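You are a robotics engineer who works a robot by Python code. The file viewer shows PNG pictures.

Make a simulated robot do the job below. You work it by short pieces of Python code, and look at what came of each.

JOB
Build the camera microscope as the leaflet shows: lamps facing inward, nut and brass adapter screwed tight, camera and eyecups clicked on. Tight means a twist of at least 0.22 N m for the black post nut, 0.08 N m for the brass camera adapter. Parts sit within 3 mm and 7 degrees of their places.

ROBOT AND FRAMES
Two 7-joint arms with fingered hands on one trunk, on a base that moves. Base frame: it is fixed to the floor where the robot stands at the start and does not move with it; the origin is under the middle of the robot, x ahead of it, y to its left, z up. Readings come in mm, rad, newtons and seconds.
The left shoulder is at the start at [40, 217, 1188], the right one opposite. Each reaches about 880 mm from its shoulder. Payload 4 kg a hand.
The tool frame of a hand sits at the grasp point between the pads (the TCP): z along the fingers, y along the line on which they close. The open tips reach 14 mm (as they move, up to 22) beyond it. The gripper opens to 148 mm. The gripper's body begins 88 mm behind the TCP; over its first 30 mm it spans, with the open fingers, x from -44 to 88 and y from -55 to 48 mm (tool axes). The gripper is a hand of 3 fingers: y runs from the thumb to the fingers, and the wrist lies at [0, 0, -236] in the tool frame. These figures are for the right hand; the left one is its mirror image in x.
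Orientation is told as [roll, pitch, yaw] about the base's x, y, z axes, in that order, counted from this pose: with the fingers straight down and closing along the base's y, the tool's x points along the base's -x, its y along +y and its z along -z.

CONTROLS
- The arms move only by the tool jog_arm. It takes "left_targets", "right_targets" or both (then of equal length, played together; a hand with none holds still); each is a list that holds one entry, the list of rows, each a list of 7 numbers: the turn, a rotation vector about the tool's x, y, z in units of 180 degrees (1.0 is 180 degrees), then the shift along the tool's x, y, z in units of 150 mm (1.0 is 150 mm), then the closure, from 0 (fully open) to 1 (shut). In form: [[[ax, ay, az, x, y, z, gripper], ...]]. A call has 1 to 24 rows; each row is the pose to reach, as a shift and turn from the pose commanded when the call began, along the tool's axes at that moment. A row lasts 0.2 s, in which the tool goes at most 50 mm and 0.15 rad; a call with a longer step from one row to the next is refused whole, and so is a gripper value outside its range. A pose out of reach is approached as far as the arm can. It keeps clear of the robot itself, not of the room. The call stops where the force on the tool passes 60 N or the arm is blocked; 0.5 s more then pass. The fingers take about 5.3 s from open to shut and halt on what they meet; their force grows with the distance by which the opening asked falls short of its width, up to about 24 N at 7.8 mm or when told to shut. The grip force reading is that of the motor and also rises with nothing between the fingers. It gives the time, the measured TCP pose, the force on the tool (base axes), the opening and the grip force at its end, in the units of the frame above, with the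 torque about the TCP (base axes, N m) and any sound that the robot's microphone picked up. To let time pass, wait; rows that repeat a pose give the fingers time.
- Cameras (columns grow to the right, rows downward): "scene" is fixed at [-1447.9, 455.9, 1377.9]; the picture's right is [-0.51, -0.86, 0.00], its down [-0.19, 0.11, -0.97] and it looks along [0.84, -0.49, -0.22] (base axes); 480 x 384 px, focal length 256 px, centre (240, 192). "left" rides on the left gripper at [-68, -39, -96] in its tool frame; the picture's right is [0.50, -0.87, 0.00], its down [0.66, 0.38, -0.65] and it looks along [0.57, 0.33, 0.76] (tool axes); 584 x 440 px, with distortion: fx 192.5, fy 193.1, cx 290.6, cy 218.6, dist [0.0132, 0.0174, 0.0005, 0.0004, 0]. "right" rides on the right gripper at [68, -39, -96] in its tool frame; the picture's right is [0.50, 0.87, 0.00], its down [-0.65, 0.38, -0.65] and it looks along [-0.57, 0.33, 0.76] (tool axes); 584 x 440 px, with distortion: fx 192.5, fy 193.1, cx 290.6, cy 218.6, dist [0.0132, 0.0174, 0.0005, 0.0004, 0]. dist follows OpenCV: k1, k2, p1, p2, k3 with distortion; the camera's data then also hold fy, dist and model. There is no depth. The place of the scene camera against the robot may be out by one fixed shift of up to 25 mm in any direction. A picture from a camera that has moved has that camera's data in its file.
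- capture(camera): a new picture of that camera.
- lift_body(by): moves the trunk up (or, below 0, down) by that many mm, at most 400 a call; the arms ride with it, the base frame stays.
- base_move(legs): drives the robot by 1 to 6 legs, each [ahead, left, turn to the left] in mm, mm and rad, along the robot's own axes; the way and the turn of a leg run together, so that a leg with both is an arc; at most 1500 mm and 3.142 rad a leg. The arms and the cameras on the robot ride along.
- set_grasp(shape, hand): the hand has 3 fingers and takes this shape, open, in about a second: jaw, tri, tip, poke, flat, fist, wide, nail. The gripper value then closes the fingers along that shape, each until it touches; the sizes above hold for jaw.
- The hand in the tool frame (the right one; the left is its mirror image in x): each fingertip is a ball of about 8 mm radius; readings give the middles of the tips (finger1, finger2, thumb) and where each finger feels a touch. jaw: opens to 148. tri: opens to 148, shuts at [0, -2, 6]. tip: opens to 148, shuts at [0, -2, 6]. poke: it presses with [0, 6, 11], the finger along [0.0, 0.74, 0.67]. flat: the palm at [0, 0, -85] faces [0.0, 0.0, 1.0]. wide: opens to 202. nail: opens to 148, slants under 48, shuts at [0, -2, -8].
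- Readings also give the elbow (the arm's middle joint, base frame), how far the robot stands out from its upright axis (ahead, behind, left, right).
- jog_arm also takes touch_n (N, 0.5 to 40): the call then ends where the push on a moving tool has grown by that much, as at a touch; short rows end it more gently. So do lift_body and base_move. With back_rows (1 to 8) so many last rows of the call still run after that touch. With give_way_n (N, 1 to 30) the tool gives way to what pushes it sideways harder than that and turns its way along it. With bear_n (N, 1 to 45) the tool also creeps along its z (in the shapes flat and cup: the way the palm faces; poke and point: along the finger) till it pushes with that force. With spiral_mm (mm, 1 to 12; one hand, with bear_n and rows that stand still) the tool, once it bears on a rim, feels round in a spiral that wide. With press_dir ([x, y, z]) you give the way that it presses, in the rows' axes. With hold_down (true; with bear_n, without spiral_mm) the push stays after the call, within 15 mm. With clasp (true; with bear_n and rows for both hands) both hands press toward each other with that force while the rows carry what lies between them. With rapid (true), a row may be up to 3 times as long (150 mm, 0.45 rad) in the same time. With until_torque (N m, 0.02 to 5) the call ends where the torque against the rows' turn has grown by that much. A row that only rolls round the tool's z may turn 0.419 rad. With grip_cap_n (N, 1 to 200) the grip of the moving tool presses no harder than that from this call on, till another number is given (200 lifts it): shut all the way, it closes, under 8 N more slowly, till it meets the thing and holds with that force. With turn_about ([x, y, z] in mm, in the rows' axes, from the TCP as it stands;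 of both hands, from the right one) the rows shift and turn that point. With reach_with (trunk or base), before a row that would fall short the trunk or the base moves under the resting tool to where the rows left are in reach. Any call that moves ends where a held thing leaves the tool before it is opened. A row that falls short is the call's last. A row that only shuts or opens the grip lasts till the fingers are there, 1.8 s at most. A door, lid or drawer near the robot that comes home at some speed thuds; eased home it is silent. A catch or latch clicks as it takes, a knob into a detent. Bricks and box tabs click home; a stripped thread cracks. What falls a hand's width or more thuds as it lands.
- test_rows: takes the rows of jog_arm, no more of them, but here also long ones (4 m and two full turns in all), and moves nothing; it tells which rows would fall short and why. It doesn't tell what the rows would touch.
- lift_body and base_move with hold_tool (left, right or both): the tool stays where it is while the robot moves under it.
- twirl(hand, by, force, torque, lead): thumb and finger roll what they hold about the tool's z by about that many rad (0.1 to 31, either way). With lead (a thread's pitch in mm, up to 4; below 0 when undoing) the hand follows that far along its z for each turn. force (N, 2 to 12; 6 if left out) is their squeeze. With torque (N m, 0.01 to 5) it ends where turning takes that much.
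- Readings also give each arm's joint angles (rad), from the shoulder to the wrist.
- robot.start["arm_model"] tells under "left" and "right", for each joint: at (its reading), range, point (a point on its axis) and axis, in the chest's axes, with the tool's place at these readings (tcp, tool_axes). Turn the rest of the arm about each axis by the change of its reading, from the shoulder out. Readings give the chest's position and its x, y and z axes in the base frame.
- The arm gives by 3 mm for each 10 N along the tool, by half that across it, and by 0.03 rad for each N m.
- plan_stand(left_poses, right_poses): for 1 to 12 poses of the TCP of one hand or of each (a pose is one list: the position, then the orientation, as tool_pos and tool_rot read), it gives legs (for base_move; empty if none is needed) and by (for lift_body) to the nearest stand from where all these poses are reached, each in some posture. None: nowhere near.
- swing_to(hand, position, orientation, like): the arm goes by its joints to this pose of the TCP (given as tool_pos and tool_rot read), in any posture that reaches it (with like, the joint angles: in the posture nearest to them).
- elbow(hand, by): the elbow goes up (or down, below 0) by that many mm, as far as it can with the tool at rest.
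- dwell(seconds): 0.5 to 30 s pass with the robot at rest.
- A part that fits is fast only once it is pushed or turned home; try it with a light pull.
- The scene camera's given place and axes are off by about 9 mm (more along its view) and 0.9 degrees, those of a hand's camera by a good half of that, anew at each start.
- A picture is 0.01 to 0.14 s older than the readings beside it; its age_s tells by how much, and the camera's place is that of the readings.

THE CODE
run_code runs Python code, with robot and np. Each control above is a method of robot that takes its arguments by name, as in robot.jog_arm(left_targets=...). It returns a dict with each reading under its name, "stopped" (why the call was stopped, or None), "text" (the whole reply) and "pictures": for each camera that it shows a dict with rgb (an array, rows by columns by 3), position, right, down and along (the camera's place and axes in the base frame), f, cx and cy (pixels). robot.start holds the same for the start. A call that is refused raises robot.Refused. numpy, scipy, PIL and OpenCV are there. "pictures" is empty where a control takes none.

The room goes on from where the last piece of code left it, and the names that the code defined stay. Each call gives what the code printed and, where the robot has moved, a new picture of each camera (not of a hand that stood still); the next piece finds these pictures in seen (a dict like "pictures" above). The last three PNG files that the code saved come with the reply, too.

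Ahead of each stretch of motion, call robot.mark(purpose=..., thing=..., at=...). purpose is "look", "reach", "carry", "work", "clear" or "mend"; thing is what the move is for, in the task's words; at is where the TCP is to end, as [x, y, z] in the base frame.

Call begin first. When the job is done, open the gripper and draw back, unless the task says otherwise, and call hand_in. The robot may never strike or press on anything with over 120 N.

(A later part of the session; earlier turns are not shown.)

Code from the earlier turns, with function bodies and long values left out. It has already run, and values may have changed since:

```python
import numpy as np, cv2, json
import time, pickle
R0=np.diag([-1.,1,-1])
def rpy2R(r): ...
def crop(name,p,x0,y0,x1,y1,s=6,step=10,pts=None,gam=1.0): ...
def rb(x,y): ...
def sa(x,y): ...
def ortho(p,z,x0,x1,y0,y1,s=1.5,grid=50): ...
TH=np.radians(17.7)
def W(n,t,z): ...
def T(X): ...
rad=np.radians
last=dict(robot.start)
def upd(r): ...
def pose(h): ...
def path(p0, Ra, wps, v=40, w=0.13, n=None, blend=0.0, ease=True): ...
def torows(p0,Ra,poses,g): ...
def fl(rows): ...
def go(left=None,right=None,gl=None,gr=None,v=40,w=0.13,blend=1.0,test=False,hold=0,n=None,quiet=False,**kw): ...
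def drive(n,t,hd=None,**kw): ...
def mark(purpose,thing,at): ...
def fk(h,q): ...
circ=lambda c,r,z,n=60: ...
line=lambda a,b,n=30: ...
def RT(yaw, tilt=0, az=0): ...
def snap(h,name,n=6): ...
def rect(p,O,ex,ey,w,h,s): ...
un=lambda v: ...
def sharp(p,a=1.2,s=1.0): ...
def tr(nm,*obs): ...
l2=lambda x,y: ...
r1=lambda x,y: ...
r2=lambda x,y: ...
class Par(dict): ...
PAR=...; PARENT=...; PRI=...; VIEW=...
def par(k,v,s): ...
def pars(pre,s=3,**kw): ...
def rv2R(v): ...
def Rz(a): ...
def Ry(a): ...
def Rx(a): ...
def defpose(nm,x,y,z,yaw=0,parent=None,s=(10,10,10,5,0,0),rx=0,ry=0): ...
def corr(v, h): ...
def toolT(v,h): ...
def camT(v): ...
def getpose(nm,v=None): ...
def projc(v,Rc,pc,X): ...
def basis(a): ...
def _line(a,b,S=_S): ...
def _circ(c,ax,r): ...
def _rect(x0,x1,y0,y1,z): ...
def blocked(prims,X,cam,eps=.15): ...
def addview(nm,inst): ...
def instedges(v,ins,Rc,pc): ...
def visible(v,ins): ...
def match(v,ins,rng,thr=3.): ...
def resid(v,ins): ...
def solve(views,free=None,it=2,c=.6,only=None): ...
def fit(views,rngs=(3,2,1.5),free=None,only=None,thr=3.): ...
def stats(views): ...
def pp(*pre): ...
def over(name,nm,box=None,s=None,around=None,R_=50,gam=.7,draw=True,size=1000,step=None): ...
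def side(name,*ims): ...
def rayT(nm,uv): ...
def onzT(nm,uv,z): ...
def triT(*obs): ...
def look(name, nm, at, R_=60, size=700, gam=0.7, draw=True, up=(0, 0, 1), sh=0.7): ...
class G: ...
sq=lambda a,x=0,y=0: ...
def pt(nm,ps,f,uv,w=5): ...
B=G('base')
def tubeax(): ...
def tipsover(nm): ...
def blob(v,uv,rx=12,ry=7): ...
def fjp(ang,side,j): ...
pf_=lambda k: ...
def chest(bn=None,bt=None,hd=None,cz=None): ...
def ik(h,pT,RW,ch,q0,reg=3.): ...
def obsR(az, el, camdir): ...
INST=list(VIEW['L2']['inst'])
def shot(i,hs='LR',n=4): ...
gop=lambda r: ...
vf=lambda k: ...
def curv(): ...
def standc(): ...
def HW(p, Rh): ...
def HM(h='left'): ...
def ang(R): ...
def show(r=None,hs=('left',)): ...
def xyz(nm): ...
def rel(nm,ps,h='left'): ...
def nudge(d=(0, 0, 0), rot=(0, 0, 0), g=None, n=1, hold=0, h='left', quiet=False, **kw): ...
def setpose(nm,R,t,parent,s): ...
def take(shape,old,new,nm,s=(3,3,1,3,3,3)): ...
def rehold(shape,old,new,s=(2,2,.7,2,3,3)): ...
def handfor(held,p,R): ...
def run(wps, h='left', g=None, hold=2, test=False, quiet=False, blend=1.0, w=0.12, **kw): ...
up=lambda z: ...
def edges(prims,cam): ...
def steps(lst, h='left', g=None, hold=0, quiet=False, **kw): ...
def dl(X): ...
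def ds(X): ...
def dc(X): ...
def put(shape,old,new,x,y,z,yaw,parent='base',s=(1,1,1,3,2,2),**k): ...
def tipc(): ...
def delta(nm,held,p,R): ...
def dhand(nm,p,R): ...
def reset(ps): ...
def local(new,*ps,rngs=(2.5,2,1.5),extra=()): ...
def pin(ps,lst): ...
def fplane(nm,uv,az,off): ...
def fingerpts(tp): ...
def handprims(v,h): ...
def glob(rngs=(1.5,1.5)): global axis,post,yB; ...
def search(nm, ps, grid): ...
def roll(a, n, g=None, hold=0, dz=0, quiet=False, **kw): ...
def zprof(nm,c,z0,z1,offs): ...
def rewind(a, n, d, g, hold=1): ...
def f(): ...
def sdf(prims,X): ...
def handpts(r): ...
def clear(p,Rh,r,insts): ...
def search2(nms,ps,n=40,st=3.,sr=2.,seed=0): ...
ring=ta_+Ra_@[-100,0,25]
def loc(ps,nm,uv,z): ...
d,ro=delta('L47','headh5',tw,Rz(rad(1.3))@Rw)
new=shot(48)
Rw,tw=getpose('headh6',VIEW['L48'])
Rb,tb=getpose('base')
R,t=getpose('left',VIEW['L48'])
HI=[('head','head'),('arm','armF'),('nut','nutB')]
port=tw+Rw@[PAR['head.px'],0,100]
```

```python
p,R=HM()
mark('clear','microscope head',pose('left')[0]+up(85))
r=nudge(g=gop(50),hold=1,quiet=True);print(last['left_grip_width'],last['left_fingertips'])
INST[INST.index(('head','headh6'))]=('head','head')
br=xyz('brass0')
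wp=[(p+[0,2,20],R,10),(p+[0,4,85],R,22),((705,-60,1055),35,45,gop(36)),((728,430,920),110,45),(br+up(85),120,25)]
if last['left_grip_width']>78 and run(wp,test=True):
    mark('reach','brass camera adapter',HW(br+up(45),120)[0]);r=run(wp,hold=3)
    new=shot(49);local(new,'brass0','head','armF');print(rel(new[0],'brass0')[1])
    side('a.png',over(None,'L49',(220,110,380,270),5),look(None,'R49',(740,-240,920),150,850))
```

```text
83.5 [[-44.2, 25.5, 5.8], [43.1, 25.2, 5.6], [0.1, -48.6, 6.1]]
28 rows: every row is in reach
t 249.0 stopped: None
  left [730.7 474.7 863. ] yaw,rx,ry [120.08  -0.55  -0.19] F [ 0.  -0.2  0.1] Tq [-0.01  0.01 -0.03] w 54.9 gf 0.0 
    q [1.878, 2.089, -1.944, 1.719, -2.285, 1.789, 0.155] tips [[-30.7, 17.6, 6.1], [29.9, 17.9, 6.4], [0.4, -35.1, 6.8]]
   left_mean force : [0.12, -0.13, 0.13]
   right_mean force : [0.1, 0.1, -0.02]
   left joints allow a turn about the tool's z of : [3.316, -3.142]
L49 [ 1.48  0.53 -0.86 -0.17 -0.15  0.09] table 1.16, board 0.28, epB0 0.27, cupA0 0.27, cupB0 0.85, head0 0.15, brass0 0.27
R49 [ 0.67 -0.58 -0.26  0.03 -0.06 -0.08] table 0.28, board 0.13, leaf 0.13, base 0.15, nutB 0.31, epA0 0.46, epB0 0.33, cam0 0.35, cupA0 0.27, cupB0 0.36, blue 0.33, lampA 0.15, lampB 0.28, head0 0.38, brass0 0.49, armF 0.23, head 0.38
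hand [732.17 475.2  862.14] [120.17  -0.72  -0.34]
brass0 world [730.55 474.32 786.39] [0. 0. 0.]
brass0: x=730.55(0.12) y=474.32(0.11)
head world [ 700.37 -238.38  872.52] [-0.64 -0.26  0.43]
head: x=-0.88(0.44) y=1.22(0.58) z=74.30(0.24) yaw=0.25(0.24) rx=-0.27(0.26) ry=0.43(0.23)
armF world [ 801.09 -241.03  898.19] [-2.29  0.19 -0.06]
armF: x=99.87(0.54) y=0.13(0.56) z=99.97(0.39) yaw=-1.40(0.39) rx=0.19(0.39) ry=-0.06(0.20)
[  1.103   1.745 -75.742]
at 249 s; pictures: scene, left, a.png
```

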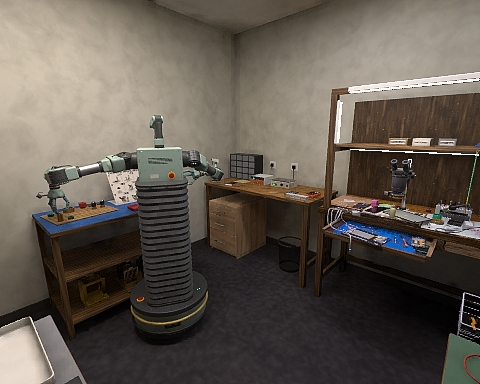

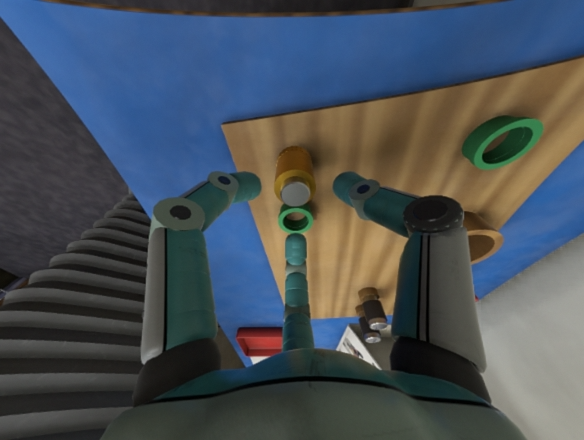

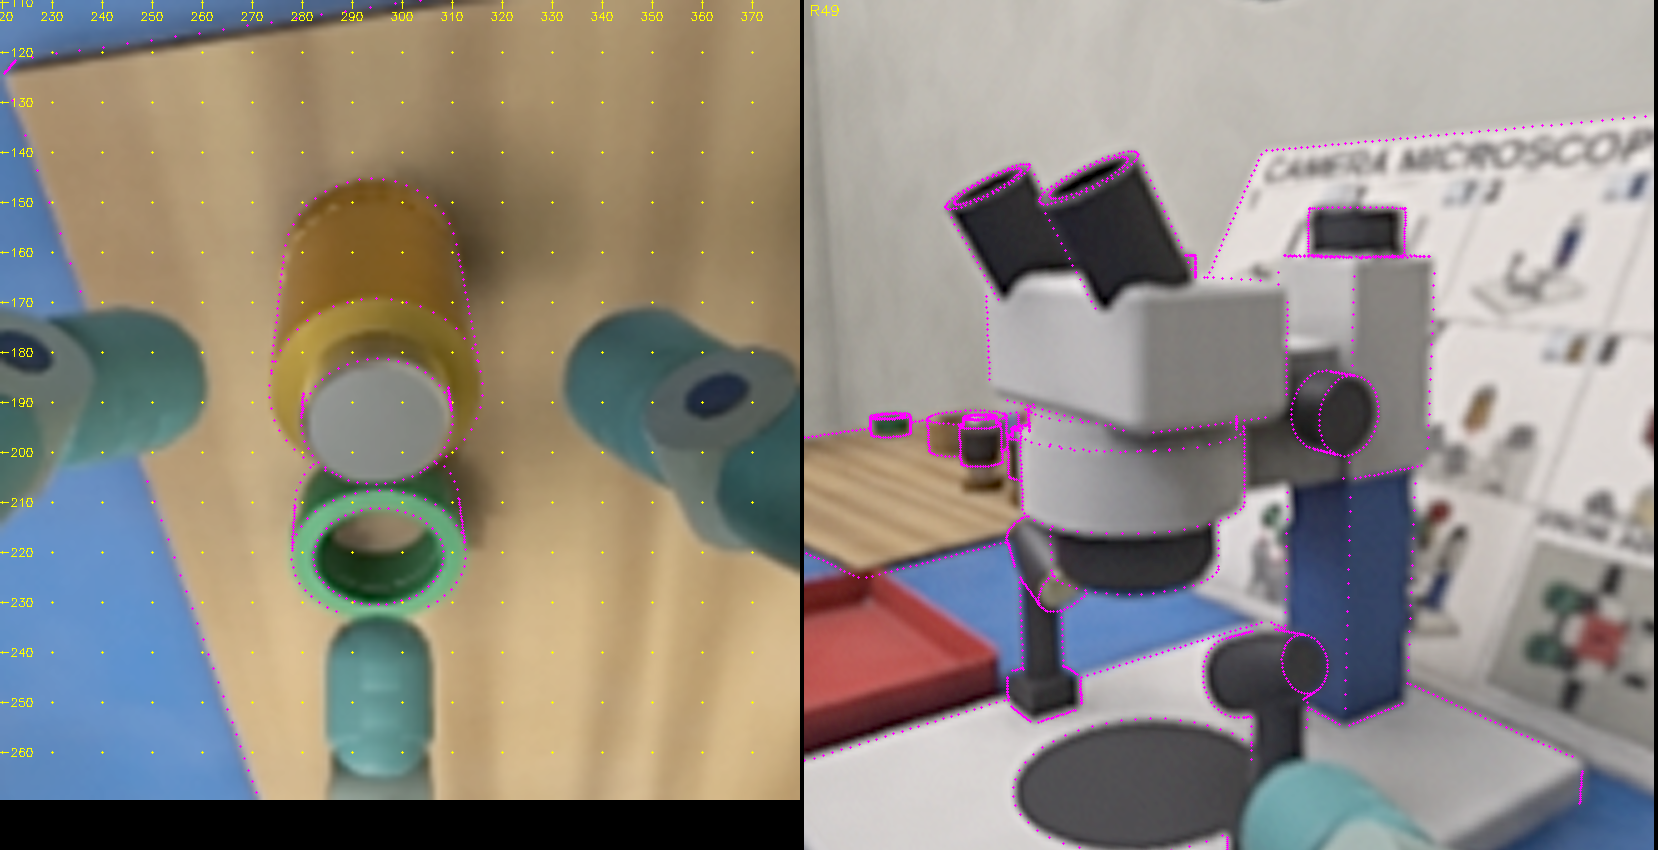

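```python
br=xyz('brass0');d,ro=dhand('L49',br+up(45),120);print(d,ro)
r=steps([(d,ro,5)],hold=1,g=gop(33),quiet=True)
new=shot(50,'L');local(new);d,ro=dhand('L50',br+up(45),120);print(d,ro)
if np.abs(d).max()<4:
    r=nudge(d*.5,g=1,hold=6,grip_cap_n=16)
    defpose('brassh',0,0,-45,0,'left',(2,2,2,0,2,2));INST[INST.index(('brass','brass0'))]=('brass','brassh')
    new=shot(51,'L');search2(new,'brassh',15,1.5,1);local(new,'brassh');print(tipc())
    over('a.png','L51',(230,140,370,280),6,gam=.5)
```

```text
[ -1.612  -0.881 -30.748] [ 0.725  0.34  -0.166]
L50 [ 1.13  0.14  0.53 -0.21  0.04  0.1 ] table 0.90, board 0.24, cam0 0.46, cupA0 0.40, cupB0 0.92, brass0 0.23, head0 0.20
hand [730.42 475.05 833.43] [120.    -0.19   0.12]
[ 0.13  -0.728 -2.031] [ 0.191 -0.121 -0.003]
t 251.9 stopped: None
  left [729.7 472.5 831.4] yaw,rx,ry [119.91   0.02   0.08] F [ 1.1 -0.1 -0.4] Tq [ 0.02 -0.02  0.04] w 32.1 gf 11.5 
    q [1.95, 2.094, -2.07, 1.705, -2.307, 1.721, 0.195] tips [[-19.8, 12.0, 5.8], [16.8, 10.1, 5.0], [-0.1, -22.6, 5.0]]
   left_mean force : [-0.04, -0.06, -0.06]
   left_touch : [[-16.5, 9.2, 5.1], [12.1, 7.3, 5.2], [0.1, -17.6, 4.6]]
   right_mean force : [0.11, -0.14, 0.13]
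   left joints allow a turn about the tool's z of : [3.316, -3.142]
scores [289, 273, 272, 272, 272, 272, 271, 271, 271, 271, 271, 271]
L51 [-0.04  0.27 -1.07 -0.18  0.05  0.1 ] table 0.73, board 0.23, cam0 0.30, cupA0 0.43, cupB0 0.96, head0 0.19, brassh 0.15
hand [729.63 472.74 830.33] [120.01  -0.16   0.13]
brassh world [729.78 472.9  786.  ] [120.01  -1.05   0.19]
brassh: x=0.12(0.68) y=-0.36(0.33) z=-44.33(0.42) rx=0.50(0.31) ry=0.74(0.59)
(array([ 2.117, -0.84 ]), np.float64(21.852989250409447))
at 252 s; pictures: scene, left, a.png
```

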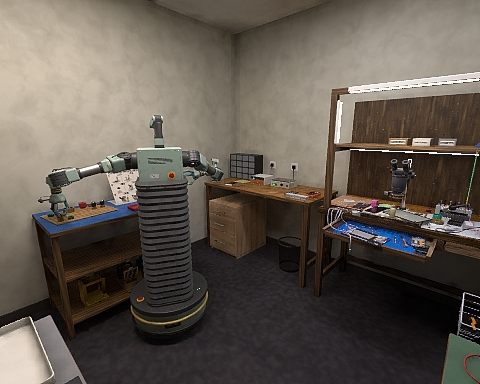

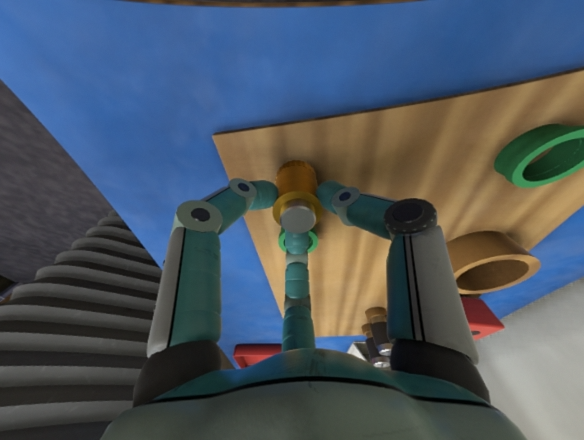

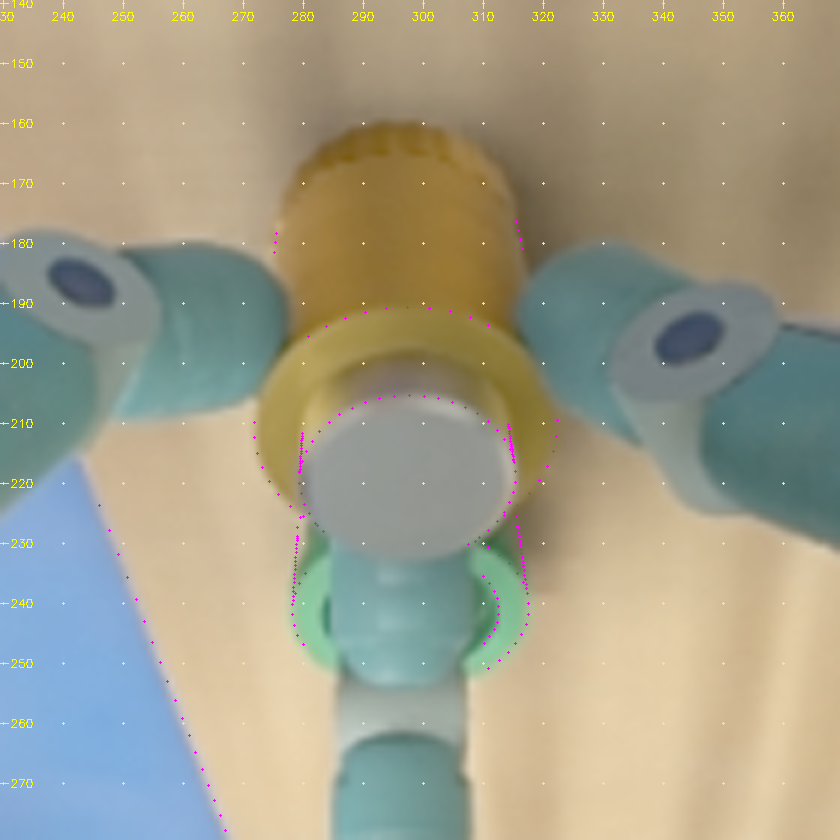

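```python
p,R=HM();Rw,tw=getpose('head');port=tw+Rw@[PAR['head.px'],0,100];Rn=Rz(rad(195));p1=port+up(17+44.3)
wp=[(p+up(30),R,14),((728,420,915),128,38),((720,-130,1085),185,45),(p1+[2,0,48],Rn,36),(p1,Rn,11)]
if run(wp,test=True):
    mark('carry','brass camera adapter',HW(p1,Rn)[0]);r=run(wp,hold=3)
    rehold('brass','brassh','brassh2',s=(2,2,1,0,1.5,1.5));new=shot(52);local(new,'brassh2','head');print(port,p1,tipc())
    side('a.png',over(None,'L52',(220,100,380,260),5),look(None,'R52',port+[0,0,30],60,size=850))
```

```text
28 rows: every row is in reach
t 259.4 stopped: None
  left [ 710.1 -239.3 1031.9] yaw,rx,ry [-164.85    0.26    0.13] F [-0.5  0.3 -1.1] Tq [ 0.01  0.02 -0.02] w 31.8 gf 16.1 
    q [1.74, 0.314, -1.545, 1.639, -2.072, 2.009, 3.028] tips [[-19.3, 11.7, 5.0], [16.8, 10.1, 5.0], [-0.3, -22.6, 5.4]]
   left_mean force : [0.04, -0.09, -1.13]
   left_touch : [[-15.0, 9.1, 5.4], [13.1, 8.2, 4.7], [0.5, -17.6, 4.6]]
   right_mean force : [-0.06, 0.19, -0.08]
   left joints allow a turn about the tool's z of : [6.109, 0.0]
L52 [-2.67  1.67  0.34  0.01 -0.   -0.  ] table 0.37, board 0.17, leaf 0.10, base 0.09, nutB 0.35, epA0 0.21, armF 0.29, lampA 0.49, lampB 0.61, lampA0 0.19, lampB0 0.21, brassh2 0.16, head 0.12
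R52 [-0.64 -0.36 -0.14  0.07  0.05 -0.02] table 0.38, board 0.17, leaf 0.17, base 0.14, nutB 0.31, epA0 0.44, epB0 0.32, cam0 0.63, cupA0 0.27, cupB0 0.35, blue 0.32, armF 0.28, lampA 0.22, lampB 0.29, head0 0.39, brassh2 0.16, head 0.47
hand [ 707.45 -237.67 1032.24] [-164.86    0.28    0.13]
brassh2 world [ 707.69 -239.07  986.22] [-164.86    0.34    0.09]
brassh2: x=0.09(0.14) y=1.66(0.12) z=-46.01(0.20) rx=-0.05(0.16) ry=0.05(0.16)
head world [ 701.45 -238.04  872.79] [-0.68 -0.02 -0.09]
head: x=0.20(0.15) y=1.58(0.27) z=74.57(0.12) yaw=0.20(0.06) rx=-0.02(0.12) ry=-0.09(0.07)
[ 710.996 -238.023  972.442] [ 710.996 -238.023 1033.742] (array([ 1.778, -1.006]), np.float64(21.64434280992565))
at 259 s; pictures: scene, left, a.png
```

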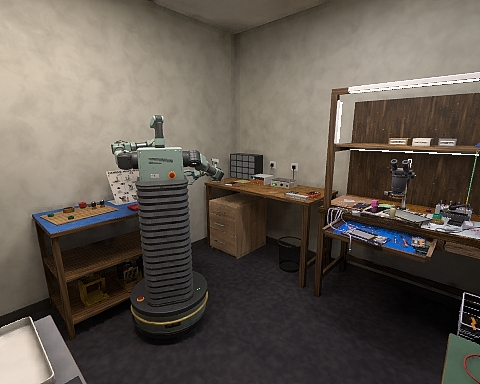

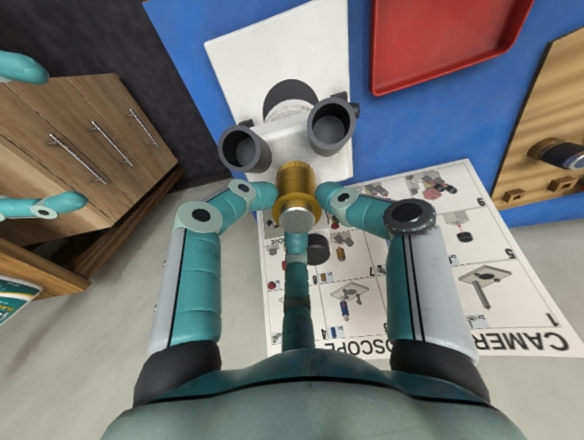

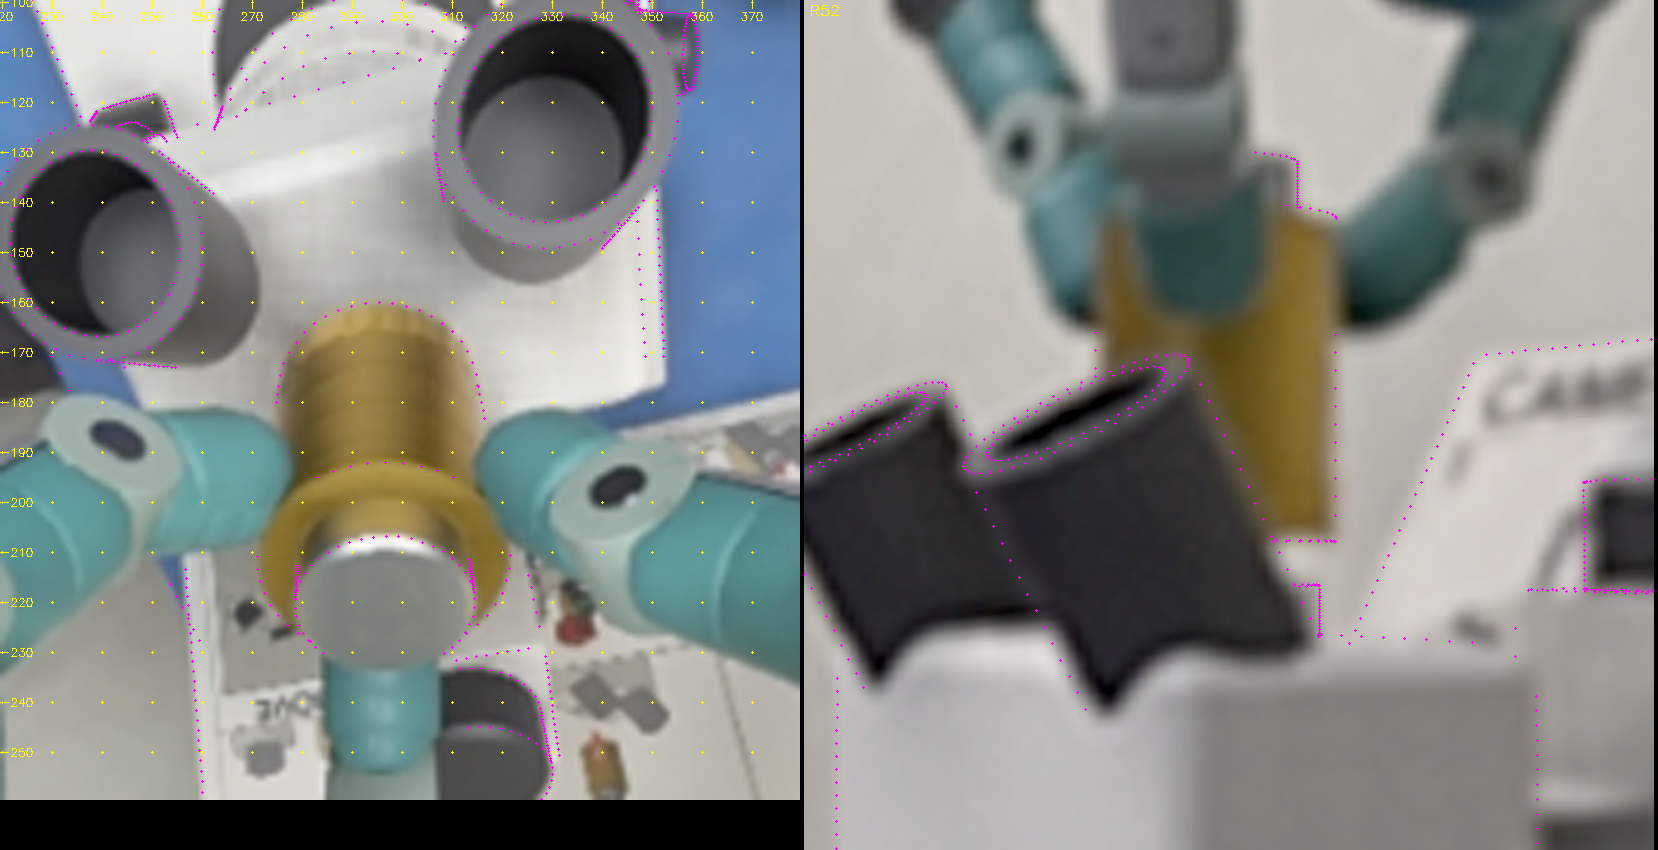

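```python
SUB=['R0','R1','R2','R4','L0','L1','L2','L4','L5','L7','L9','L10','L12','L14','L15','L18','L22','L23','L26','L28','L29','L31','L33','L41','L42','L45','L49','L52','R52','R15','R31','R26']
t0=time.time();fit(SUB,(1.5,1.5));pp('leftcam.','rightcam.','st','base:','base.','board:','head:','head.','brass.','cup.','cupB0:','cupA0:','ep.');print(time.time()-t0)
for nm in SUB:
    v=VIEW[nm];k=v['key'][v['hand']];print(nm,np.round([PAR[k+a+str(i)] for a in'tr' for i in range(3)],2),round(ang(getpose('left',v)[0])[0]))
local(new,'brassh2','head');Rw,tw=getpose('head');port=tw+Rw@[PAR['head.px'],0,100];print(port)
```

```text
leftcam. t0=-3.67(0.10) r0=-0.36(0.02) t1=-2.32(0.17) r1=-0.21(0.03) t2=-5.65(0.19) r2=0.23(0.02)
rightcam. t0=-3.05(0.12) r0=0.40(0.04) t1=3.51(0.20) r1=-0.04(0.04) t2=-8.41(0.23) r2=0.39(0.04)
st R0.x=0.49(0.58) R0.y=-0.25(0.75) R0.a=0.03(0.06) L3.x=-0.33(0.33) L3.y=0.05(0.42) L3.a=0.04(0.03)
base: x=701.38(0.35) y=-240.01(0.34) z=798.65(0.20) yaw=-0.83(0.03)
base. x0=-104.51(0.07) x1=133.90(0.10) hw=89.29(0.06) rd=44.94(0.03) sy=71.81(0.07) sa=11.08(0.06) sh=14.11(0.18) hole=5.43(0.13) px=99.79(0.09) pa=11.99(0.02) ph=177.94(0.18) sr=3.89(0.08) st=189.29(0.21) ro=3.13(0.15) th=22.00(0.00) sro=1.10(0.22) pro=-0.03(0.10) st0=187.00(1.00) sr2=2.44(0.20)
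board: x=721.93(0.32) y=93.74(0.32) z=786.76(0.21) yaw=7.34(0.03)
head: x=0.16(0.19) y=1.61(0.28) z=74.75(0.17) yaw=0.18(0.06) rx=-0.00(0.13) ry=0.02(0.09)
head. x0=-29.94(0.07) x1=27.86(0.08) hw=46.89(0.07) z0=58.15(0.10) z1=99.77(0.11) tx=-33.97(0.06) ty=30.99(0.03) tz=128.63(0.09) ta=29.99(0.05) tr=14.95(0.01) ti=11.85(0.02) px=9.98(0.06) pr=12.47(0.03) pz=106.92(0.09) ro=4.72(0.19) br=27.79(0.10) bz=2.53(0.32) cr=33.98(0.08) cz=50.21(0.13) kx=45.72(0.09) kw=4.56(0.08) hr=35.89(0.04) hh=30.11(0.08) kz0=50.02(0.22) kz1=62.06(0.19)
brass. r=16.80(0.03) h=45.24(0.10) r2=11.37(0.05) h2=53.01(0.10)
cup. r=19.21(0.04) ri=14.41(0.05) h=18.00(0.09)
cupB0: x=898.86(0.36) y=494.07(0.37)
cupA0: x=732.24(0.33) y=414.03(0.34)
ep. r=15.91(0.02) z0=21.97(0.07) z1=51.77(0.08) r2=12.41(0.03) h=58.18(0.07) rl=10.04(0.03)
29.17840075492859
R0 [ 0.33  0.46 -0.11  0.01  0.01  0.  ] -18
R1 [ 0.37  0.38 -0.78 -0.06  0.06 -0.06] 0
R2 [ 0.85  0.27 -1.32 -0.03  0.06  0.01] -35
R4 [ 0.58 -1.05  0.04 -0.04 -0.05  0.01] 38
L0 [-0.25 -0.5   0.03  0.03  0.1  -0.01] -18
L1 [-0.77 -0.09  0.99 -0.07  0.06 -0.05] 0
L2 [-0.58 -0.48  0.02  0.05  0.02  0.05] -35
L4 [-0.17  0.11 -0.49 -0.   -0.04  0.05] 38
L5 [ 0.25  0.6  -0.22  0.02 -0.06 -0.11] 38
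L7 [ 0.06  1.57 -0.24  0.01  0.04 -0.  ] 120
L9 [-0.29 -0.46  1.27 -0.02 -0.03 -0.09] 119
L10 [-0.22  0.11 -0.27  0.01 -0.05 -0.07] -1
L12 [-1.06  1.13  0.5   0.06 -0.    0.08] -98
L14 [-0.9   0.37 -0.64 -0.04 -0.03  0.01] -98
L15 [ 0.92  0.41 -0.62  0.05  0.   -0.06] 13
L18 [-0.4   0.23  0.56  0.01 -0.01  0.03] 0
L22 [-0.87 -0.57 -0.01  0.11  0.01  0.02] 0
L23 [ 0.89 -0.16  0.31  0.02  0.03 -0.02] 8
L26 [ 0.62  0.58 -0.04  0.03 -0.02  0.04] 89
L28 [-0.51  1.11 -0.65 -0.02 -0.04 -0.  ] 150
L29 [-1.08  0.45  0.58  0.06  0.    0.03] 150
L31 [-0.49 -0.21 -1.11  0.09 -0.03 -0.05] -155
L33 [-0.48  0.93 -0.6  -0.   -0.04  0.09] -155
L41 [-0.53 -1.98 -0.75 -0.   -0.05 -0.13] 7
L42 [-0.25 -0.27  0.94 -0.03 -0.04 -0.09] 7
L45 [-0.67 -0.42 -0.26  0.04  0.07  0.1 ] -2
L49 [ 1.8   0.42 -0.05 -0.01 -0.05 -0.02] 120
L52 [-1.77  1.11  0.74  0.01  0.06  0.01] -165
R52 [ 0.07 -0.84  0.35  0.05  0.08 -0.03] -165
R15 [ 1.28 -1.79  0.86 -0.    0.08 -0.02] 13
R31 [ 1.43 -1.    0.66 -0.02 -0.02 -0.  ] -155
R26 [ 1.74 -0.39  0.25  0.02  0.04  0.02] 89
L52 [-1.78  1.11  0.73  0.01  0.06  0.01] table 0.19, board 0.13, leaf 0.08, base 0.09, nutB 0.29, epA0 0.19, armF 0.27, lampA 0.47, lampB 0.36, lampA0 0.19, lampB0 0.16, brassh2 0.18, head 0.12
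R52 [ 0.08 -0.82  0.34  0.05  0.08 -0.03] table 0.29, board 0.19, leaf 0.17, base 0.16, nutB 0.34, epA0 0.50, epB0 0.32, cam0 0.60, cupA0 0.30, cupB0 0.30, blue 0.34, armF 0.28, lampA 0.23, lampB 0.30, head0 0.38, brassh2 0.17, head 0.42
hand [ 708.08 -238.24 1032.63] [-164.84    0.27    0.19]
brassh2 world [ 708.02 -239.45  986.8 ] [-164.84    0.31    0.13]
brassh2: x=0.28(0.14) y=1.40(0.12) z=-45.82(0.20) rx=-0.02(0.16) ry=0.07(0.16)
head world [ 701.55 -238.41  873.38] [-0.64 -0.01  0.02]
head: x=0.15(0.17) y=1.60(0.27) z=74.73(0.11) yaw=0.18(0.06) rx=-0.01(0.12) ry=0.02(0.08)
[ 711.567 -238.514  973.372]
at 259 s; pictures: none, as the robot has not moved
```

```python
r=steps([((3.1,.4,-4.5),(-.3,-.1,0),2)],hold=2)
rehold('brass','brassh2','brassh3',s=(1,1,.5,0,.7,.7));new=shot(53);local(new,'brassh3');print(port)
```

```text
t 260.3 stopped: None
  left [ 713.6 -237.9 1026.7] yaw,rx,ry [-165.2     0.08   -0.1 ] F [ 0.1  0.3 -1.1] Tq [-0.02 -0.03  0.  ] w 31.8 gf 15.8 
    q [1.731, 0.323, -1.548, 1.648, -2.079, 1.998, 3.023] tips [[-19.3, 11.7, 5.0], [16.8, 10.1, 5.0], [-0.3, -22.6, 5.4]]
   left_mean force : [0.31, -0.11, -0.91]
   left_touch : [[-15.0, 9.7, 4.7], [12.3, 7.9, 5.0], [0.1, -17.1, 4.6]]
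   right_mean force : [0.22, -0.31, -0.12]
   left joints allow a turn about the tool's z of : [6.109, 0.0]
L53 [ 0.57  0.8   0.32  0.02 -0.03  0.  ] table 0.20, board 0.11, leaf 0.09, base 0.12, nutB 0.26, epA0 0.17, armF 0.27, head 0.17, lampA 0.56, lampB 0.28, lampA0 0.20, lampB0 0.12, brassh3 0.56
R53 [ 0.07 -0.81  0.31  0.05  0.08 -0.03] table 0.30, board 0.19, leaf 0.18, base 0.16, nutB 0.34, epA0 0.51, epB0 0.32, cam0 0.68, cupA0 0.29, cupB0 0.30, blue 0.33, armF 0.29, head 0.41, lampA 0.24, lampB 0.29, head0 0.38, brassh3 1.03
hand [ 714.14 -237.11 1027.02] [-165.19    0.11   -0.12]
brassh3 world [ 715.09 -239.16  981.52] [-165.2    -0.32   -1.65]
brassh3: x=-0.28(0.22) y=2.28(0.19) z=-45.50(0.26) rx=0.80(0.23) ry=1.37(0.23)
[ 711.567 -238.514  973.372]
at 260 s; pictures: scene, left
```

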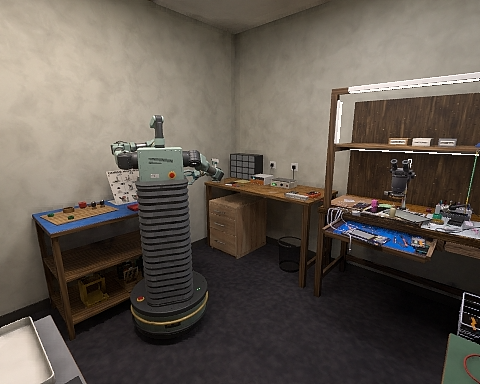

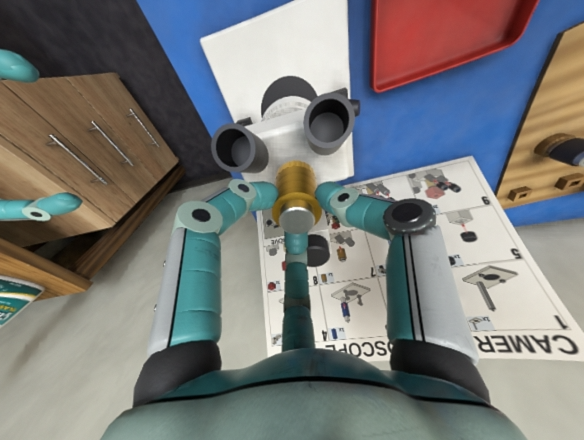

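```python
reset('brassh3');search2(new,'brassh3',15,1.5,1);local(new,'brassh3');print(port)
side('a.png',over(None,'L53',(220,100,380,260),5),look(None,'R53',port+[0,0,30],60,size=850))
```

```text
scores [355, 346, 346, 346, 344, 344, 344, 344, 343, 338, 208, 151]
L53 [ 0.57  0.8   0.32  0.02 -0.03  0.  ] table 0.20, board 0.11, leaf 0.09, base 0.12, nutB 0.26, epA0 0.17, armF 0.27, head 0.13, lampA 0.55, lampB 0.27, lampA0 0.20, lampB0 0.12, brassh3 0.23
R53 [ 0.03 -0.79  0.31  0.05  0.07 -0.03] table 0.31, board 0.19, leaf 0.18, base 0.16, nutB 0.34, epA0 0.53, epB0 0.33, cam0 0.70, cupA0 0.29, cupB0 0.30, blue 0.34, armF 0.30, head 0.42, lampA 0.24, lampB 0.32, head0 0.33, brassh3 0.18
hand [ 714.14 -237.11 1027.02] [-165.19    0.11   -0.12]
brassh3 world [ 711.6  -238.18  981.67] [-165.19    0.14   -0.19]
brassh3: x=2.84(0.16) y=0.45(0.13) z=-45.35(0.22) rx=-0.01(0.17) ry=0.07(0.17)
[ 711.567 -238.514  973.372]
at 260 s; pictures: a.png
```

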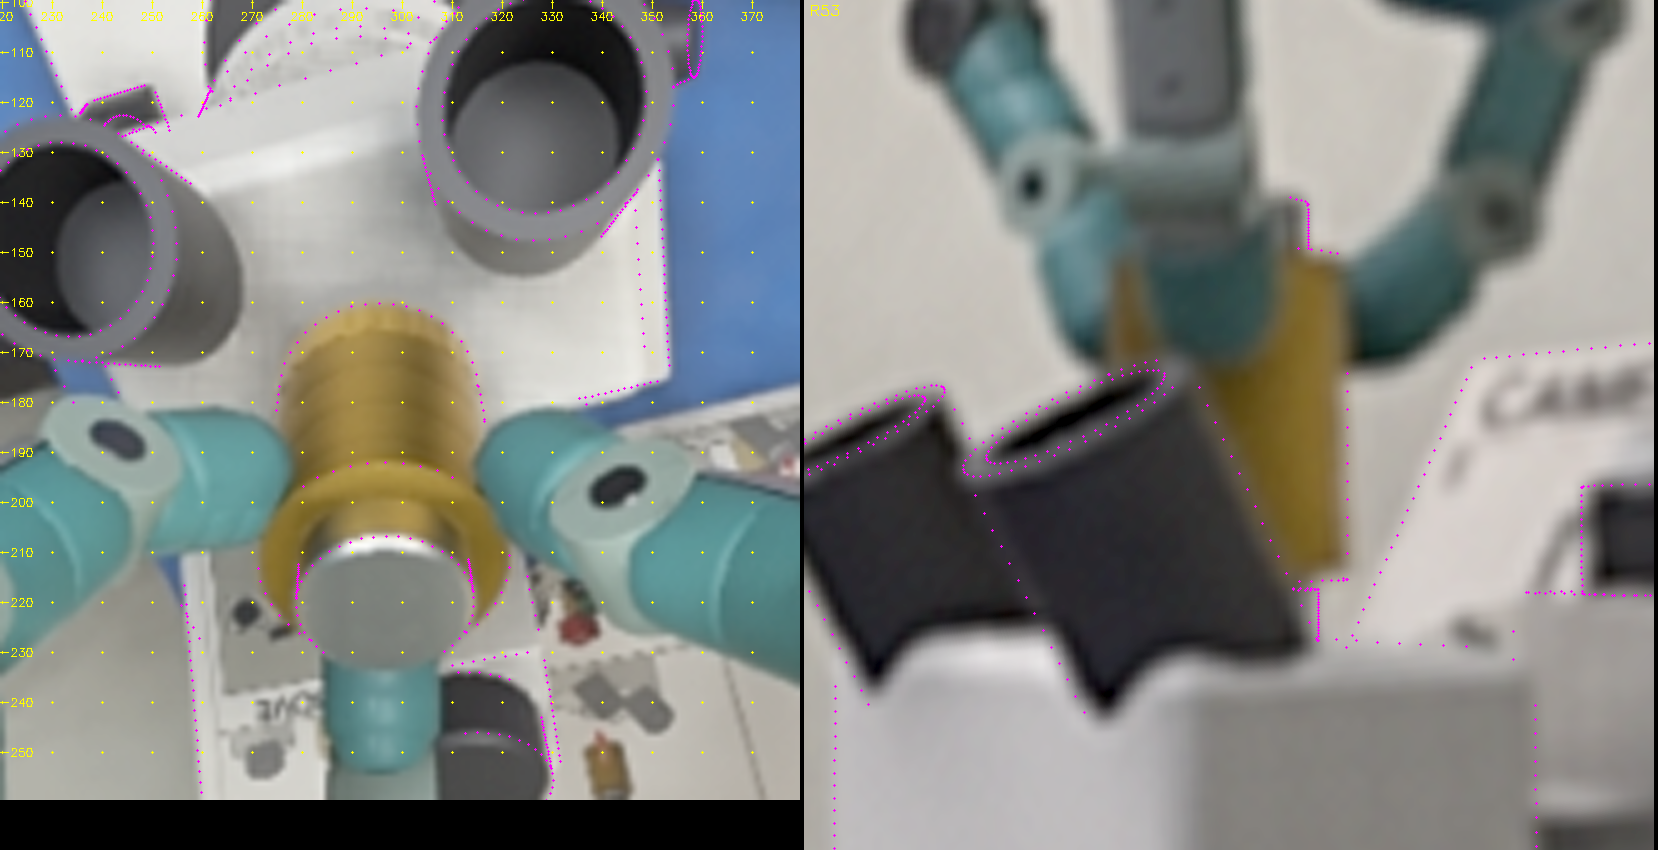

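```python
offs={'left':[],'right':[]}
for nm,v in VIEW.items():
    h=v['hand'];offs[h].append(rpy2R(v['last'][h+'_tool_rot']).T@(v['position']-np.array(v['last'][h+'_tool_pos'])))
for h in offs: print(h,np.mean(offs[h],0),np.median(offs[h],0),np.std(offs[h],0))
print({nm:o.round(1).tolist() for nm,o in zip([n for n in VIEW if n[0]=='L'],offs['left'])})
```

```text
left [-67.873 -39.529 -97.277] [-67.77  -39.638 -97.356] [0.98  1.185 0.813]
right [ 69.55  -41.102 -94.976] [ 69.559 -40.961 -94.892] [0.711 1.079 0.722]
{'L1': [-69.0, -39.4, -95.7], 'L0': [-66.8, -39.7, -96.6], 'L2': [-67.8, -39.7, -98.0], 'L3': [-67.9, -39.7, -98.2], 'L4': [-66.7, -40.5, -97.8], 'L5': [-67.9, -40.3, -98.3], 'L6': [-67.4, -40.9, -96.0], 'L7': [-67.6, -38.3, -95.8], 'L8': [-66.8, -39.2, -97.0], 'L9': [-67.7, -40.0, -95.9], 'L10': [-68.9, -40.8, -98.1], 'L11': [-67.7, -40.9, -96.8], 'L12': [-69.4, -38.0, -96.9], 'L13': [-69.2, -39.3, -97.4], 'L14': [-68.7, -38.3, -97.1], 'L15': [-67.6, -40.8, -98.3], 'L16': [-67.5, -39.9, -98.2], 'L17': [-69.9, -40.4, -96.9], 'L18': [-68.9, -42.0, -97.8], 'L19': [-65.8, -39.2, -97.4], 'L20': [-67.5, -40.4, -96.8], 'L21': [-68.3, -39.6, -97.6], 'L22': [-67.7, -39.8, -97.9], 'L23': [-67.7, -40.4, -98.0], 'L24': [-69.6, -41.2, -97.9], 'L25': [-68.5, -40.0, -97.2], 'L26': [-67.2, -39.5, -97.0], 'L27': [-67.5, -39.3, -97.3], 'L28': [-66.5, -38.7, -98.0], 'L29': [-65.3, -40.2, -95.9], 'L30': [-67.7, -37.7, -96.9], 'L31': [-67.5, -39.6, -97.9], 'L32': [-67.9, -38.2, -95.6], 'L33': [-68.4, -37.9, -97.6], 'L34': [-68.8, -40.2, -96.9], 'L35': [-67.9, -39.5, -98.2], 'L36': [-66.3, -39.3, -96.5], 'L37': [-67.4, -36.8, -97.4], 'L38': [-68.3, -40.3, -98.2], 'L39': [-69.0, -40.7, -97.7], 'L40': [-68.6, -40.0, -96.6], 'L41': [-68.6, -38.2, -97.9], 'L42': [-68.5, -41.2, -95.9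], 'L43': [-67.9, -38.9, -97.5], 'L44': [-68.9, -38.8, -99.0], 'L45': [-69.5, -40.4, -98.1], 'L46': [-68.3, -39.8, -97.3], 'L47': [-67.1, -42.5, -97.7], 'L48': [-67.3, -38.5, -98.0], 'L49': [-67.0, -38.0, -97.1], 'L50': [-66.7, -37.2, -96.4], 'L51': [-67.0, -38.9, -98.2], 'L52': [-66.6, -37.0, -96.0], 'L53': [-69.2, -38.4, -96.8]}
at 260 s; pictures: none, as the robot has not moved
```

```python
camoff={'left':np.array([-67.9,-39.2,-96.]),'right':np.array([67.9,-39.2,-96.])}
TP={}
def regTP(v): h=v['hand'];TP[v['key'][h]]=T(v['position']-rpy2R(v['last'][h+'_tool_rot'])@camoff[h]);v['own']=TP[v['key'][h]]
for v in VIEW.values(): regTP(v)
def toolT(v,h):
    R,t=corr(v,h);p=v['own'] if h==v['hand'] else TP.get(v['key'][h])
    if p is None: p=T(v['last'][h+'_tool_pos'])
    if ('R',h) not in v: v[('R',h)]=Rz(-TH)@rpy2R(v['last'][h+'_tool_rot'])
    return R@v[('R',h)],R@p+t
def shot(i,hs='LR',n=4):
    out=[]
    for c in hs:
        nm=c+str(i);snap({'L':'left','R':'right'}[c],nm,n);regTP(addview(nm,INST));out.append(nm)
    return out
hp=[k for k,v in PARENT.items() if v=='left']
for ps in hp:
    vs=[n for n,v in VIEW.items() if n[0]=='L' and any(i[1]==ps for i in v['inst'])]
    if not vs: continue
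    v=VIEW[vs[-1]];e=(Rz(-TH)@rpy2R(v['last']['left_tool_rot'])@R0).T@(T(v['last']['left_tool_pos'])-v['own'])
    for k,x in zip('xyz',e): PAR[ps+':'+k]=PAR[ps+':'+k]+x;PRI[ps+':'+k]=PAR[ps+':'+k]
SUB=[s for s in SUB if s!='L12']+['L13']
fit(SUB,(1.5,1.5));pp('leftcam.','rightcam.','base:','head:','fj.')
pp(*[p+':' for p in('lampAh2','lampBh','nuth2','nuth4','brassh2')])
local(new,'brassh3');Rw,tw=getpose('head');port=tw+Rw@[PAR['head.px'],0,100];print(port)
```

```text
leftcam. t0=-3.35(0.10) r0=-0.35(0.02) t1=-1.64(0.17) r1=-0.24(0.02) t2=-6.16(0.19) r2=0.24(0.02)
rightcam. t0=-2.04(0.12) r0=0.35(0.04) t1=2.43(0.20) r1=-0.05(0.04) t2=-7.35(0.23) r2=0.39(0.04)
base: x=701.49(0.35) y=-239.13(0.34) z=799.61(0.20) yaw=-0.82(0.03)
head: x=0.17(0.19) y=1.64(0.28) z=74.52(0.17) yaw=0.18(0.06) rx=-0.00(0.13) ry=0.04(0.09)
fj. r1=77.96(0.56) w1=8.53(0.92) z1=15.50(1.28) r2=66.08(0.36) w2=9.41(0.83) z2=47.33(0.76) w2t=9.84(0.85)
lampAh2: x=-1.64(0.30) y=0.49(0.29) z=-43.92(0.31) yaw=-29.95(0.32) rx=0.21(0.23) ry=0.24(0.21)
lampBh: x=-1.33(0.37) y=1.69(0.24) z=-37.88(0.38) yaw=7.22(0.38) rx=0.97(0.22) ry=-2.26(0.27)
nuth2: x=0.40(0.25) y=0.14(0.18) z=-16.57(0.32) rx=-0.00(0.53) ry=0.75(0.44)
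nuth4: x=0.44(0.27) y=1.13(0.20) z=-16.43(0.35) rx=-0.23(0.57) ry=0.28(0.46)
brassh2: x=1.33(0.19) y=-0.90(0.15) z=-45.08(0.28) rx=-0.00(0.16) ry=0.02(0.17)
L53 [ 0.51  1.03  0.02  0.02 -0.03  0.  ] table 0.18, board 0.11, leaf 0.09, base 0.11, nutB 0.25, epA0 0.17, armF 0.28, head 0.13, lampA 0.52, lampB 0.28, lampA0 0.20, lampB0 0.11, brassh3 0.22
R53 [-0.12 -1.3   0.26  0.05  0.08 -0.01] table 0.31, board 0.19, leaf 0.17, base 0.16, nutB 0.32, epA0 0.51, epB0 0.34, cam0 0.45, cupA0 0.29, cupB0 0.31, blue 0.33, armF 0.31, head 0.42, lampA 0.23, lampB 0.31, head0 0.39, brassh3 0.18
hand [ 713.13 -237.52 1027.52] [-165.16    0.11   -0.12]
brassh3 world [ 711.73 -237.29  982.26] [-165.16    0.13   -0.11]
brassh3: x=1.41(0.16) y=-0.53(0.13) z=-45.26(0.22) rx=-0.02(0.17) ry=-0.00(0.17)
[ 711.713 -237.603  974.128]
at 260 s; pictures: none, as the robot has not moved
```

```python
Rb,tb=getpose('base');post=tb+Rb@[B.px,0,0]
mark('work','brass camera adapter',HW(port+up(45),0)[0])
r=steps([((0,-.2,0),(0,0,0),1)],hold=7,bear_n=3.5)
rehold('brass','brassh3','brassh4',s=(1,1,.7,0,1.5,1.5));new=shot(54);local(new,'brassh4');print(port)
look('a.png','R54',port+[0,0,30],50,size=850)
```

```text
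t 262.1 stopped: None
  left [ 712.9 -237.8 1021.8] yaw,rx,ry [-165.05    0.08   -0.1 ] F [0.4 2.2 2.9] Tq [ 0.02 -0.02 -0.03] w 31.8 gf 15.9 
    q [1.723, 0.323, -1.55, 1.648, -2.084, 1.991, 3.026] tips [[-19.3, 11.7, 5.0], [16.8, 10.1, 5.0], [-0.3, -22.6, 5.4]]
   left_mean force : [0.41, 1.07, 1.67]
   left_touch : [[-15.5, 9.5, 5.2], [13.1, 7.8, 5.5], [0.3, -17.1, 4.9]]
   right_mean force : [0.02, -0.25, -0.2]
   left joints allow a turn about the tool's z of : [6.109, -0.349]
L54 [-0.02  0.02 -0.9  -0.01  0.06 -0.03] table 0.22, board 0.12, leaf 0.09, base 0.09, nutB 0.29, epA0 0.14, armF 0.30, head 0.10, lampA 0.37, lampB 0.38, lampA0 0.18, lampB0 0.17, brassh4 0.20
R54 [-0.06 -1.23  0.18  0.06  0.08 -0.  ] table 0.30, board 0.19, leaf 0.19, base 0.15, nutB 0.32, epA0 0.52, epB0 0.37, cam0 0.72, cupA0 0.30, cupB0 0.31, blue 0.28, armF 0.30, head 0.39, lampA 0.23, lampB 0.36, head0 0.41, brassh4 0.20
hand [ 712.86 -237.72 1023.4 ] [-165.08    0.07   -0.04]
brassh4 world [ 711.58 -237.6   978.56] [-165.08    0.04    0.23]
brassh4: x=1.25(0.15) y=-0.39(0.14) z=-44.83(0.22) rx=-0.04(0.18) ry=-0.27(0.17)
[ 711.713 -237.603  974.128]
at 262 s; pictures: scene, left, a.png
```

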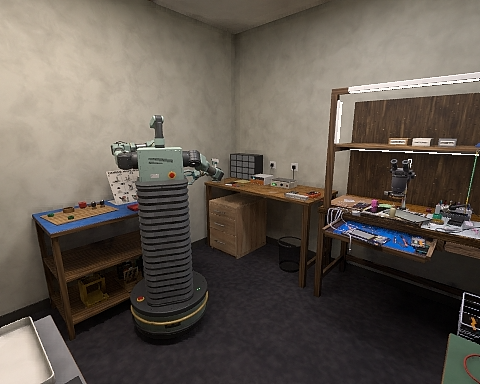

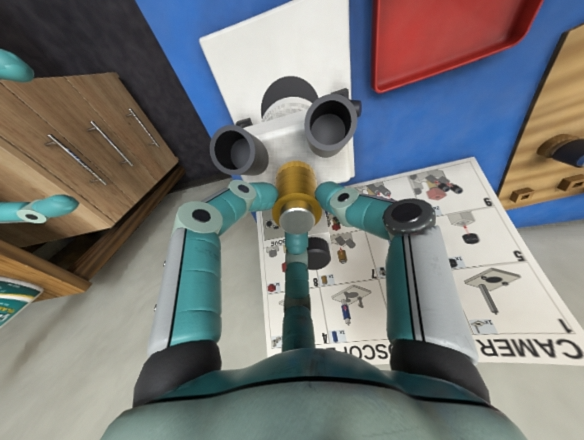

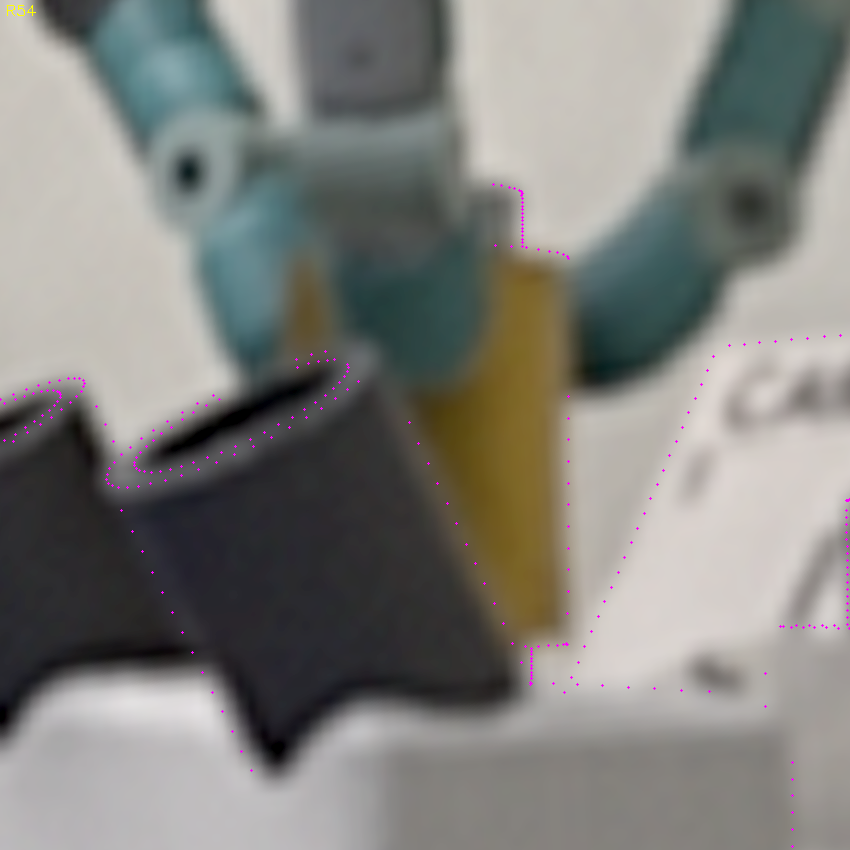

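```python
r=roll(5.5,18,bear_n=3.5,until_torque=.12,turn_about=[-1.2,-.4,0])
rehold('brass','brassh4','brassh5',s=(1,1,.7,0,1.5,1.5));new=shot(55);local(new,'brassh5','head');print(port)
look('a.png','R55',port+[0,0,30],50,size=850)
```

```text
t 266.3 stopped: None
  left [ 712.8 -236.6 1022.2] yaw,rx,ry [-120.25    0.04   -0.16] F [0.5 1.  2.1] Tq [0.03 0.02 0.01] w 31.6 gf 16.2 
    q [1.965, 0.286, -1.911, 1.653, -1.681, 1.592, -2.358] tips [[-19.3, 11.7, 5.0], [16.8, 10.1, 5.0], [-0.3, -22.6, 5.4]]
   left_touch : [[-14.7, 10.5, 4.5], [13.1, 8.1, 4.7], [-0.1, -17.2, 5.3]]
   left joints allow a turn about the tool's z of : [0.524, -5.934]
L55 [-0.92  0.44 -0.44 -0.01 -0.05 -0.02] table 0.29, board 0.43, leaf 0.10, base 0.09, nutB 0.21, cupA0 0.29, cupB0 0.25, armF 0.44, lampA 0.18, lampB 1.55, lampA0 0.51, brassh5 0.24, head 0.15
R55 [-0.24 -1.31  0.44  0.03  0.06 -0.02] table 0.31, board 0.19, leaf 0.16, base 0.15, nutB 0.36, epA0 0.53, epB0 0.37, cam0 0.60, cupA0 0.27, cupB0 0.31, blue 0.27, armF 0.30, lampA 0.19, lampB 0.35, head0 0.35, brassh5 0.25, head 0.38
hand [ 712.73 -236.78 1022.38] [-120.27    0.04   -0.21]
brassh5 world [ 711.52 -237.54  977.52] [-120.27   -0.21    0.16]
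brassh5: x=1.37(0.17) y=-0.79(0.14) z=-44.85(0.21) rx=-0.20(0.19) ry=-0.40(0.19)
head world [ 701.79 -236.69  874.17] [-0.55  0.17 -0.03]
head: x=0.27(0.18) y=2.44(0.23) z=74.56(0.11) yaw=0.27(0.06) rx=0.17(0.10) ry=-0.03(0.08)
[ 711.713 -237.603  974.128]
at 266 s; pictures: scene, left, a.png
```

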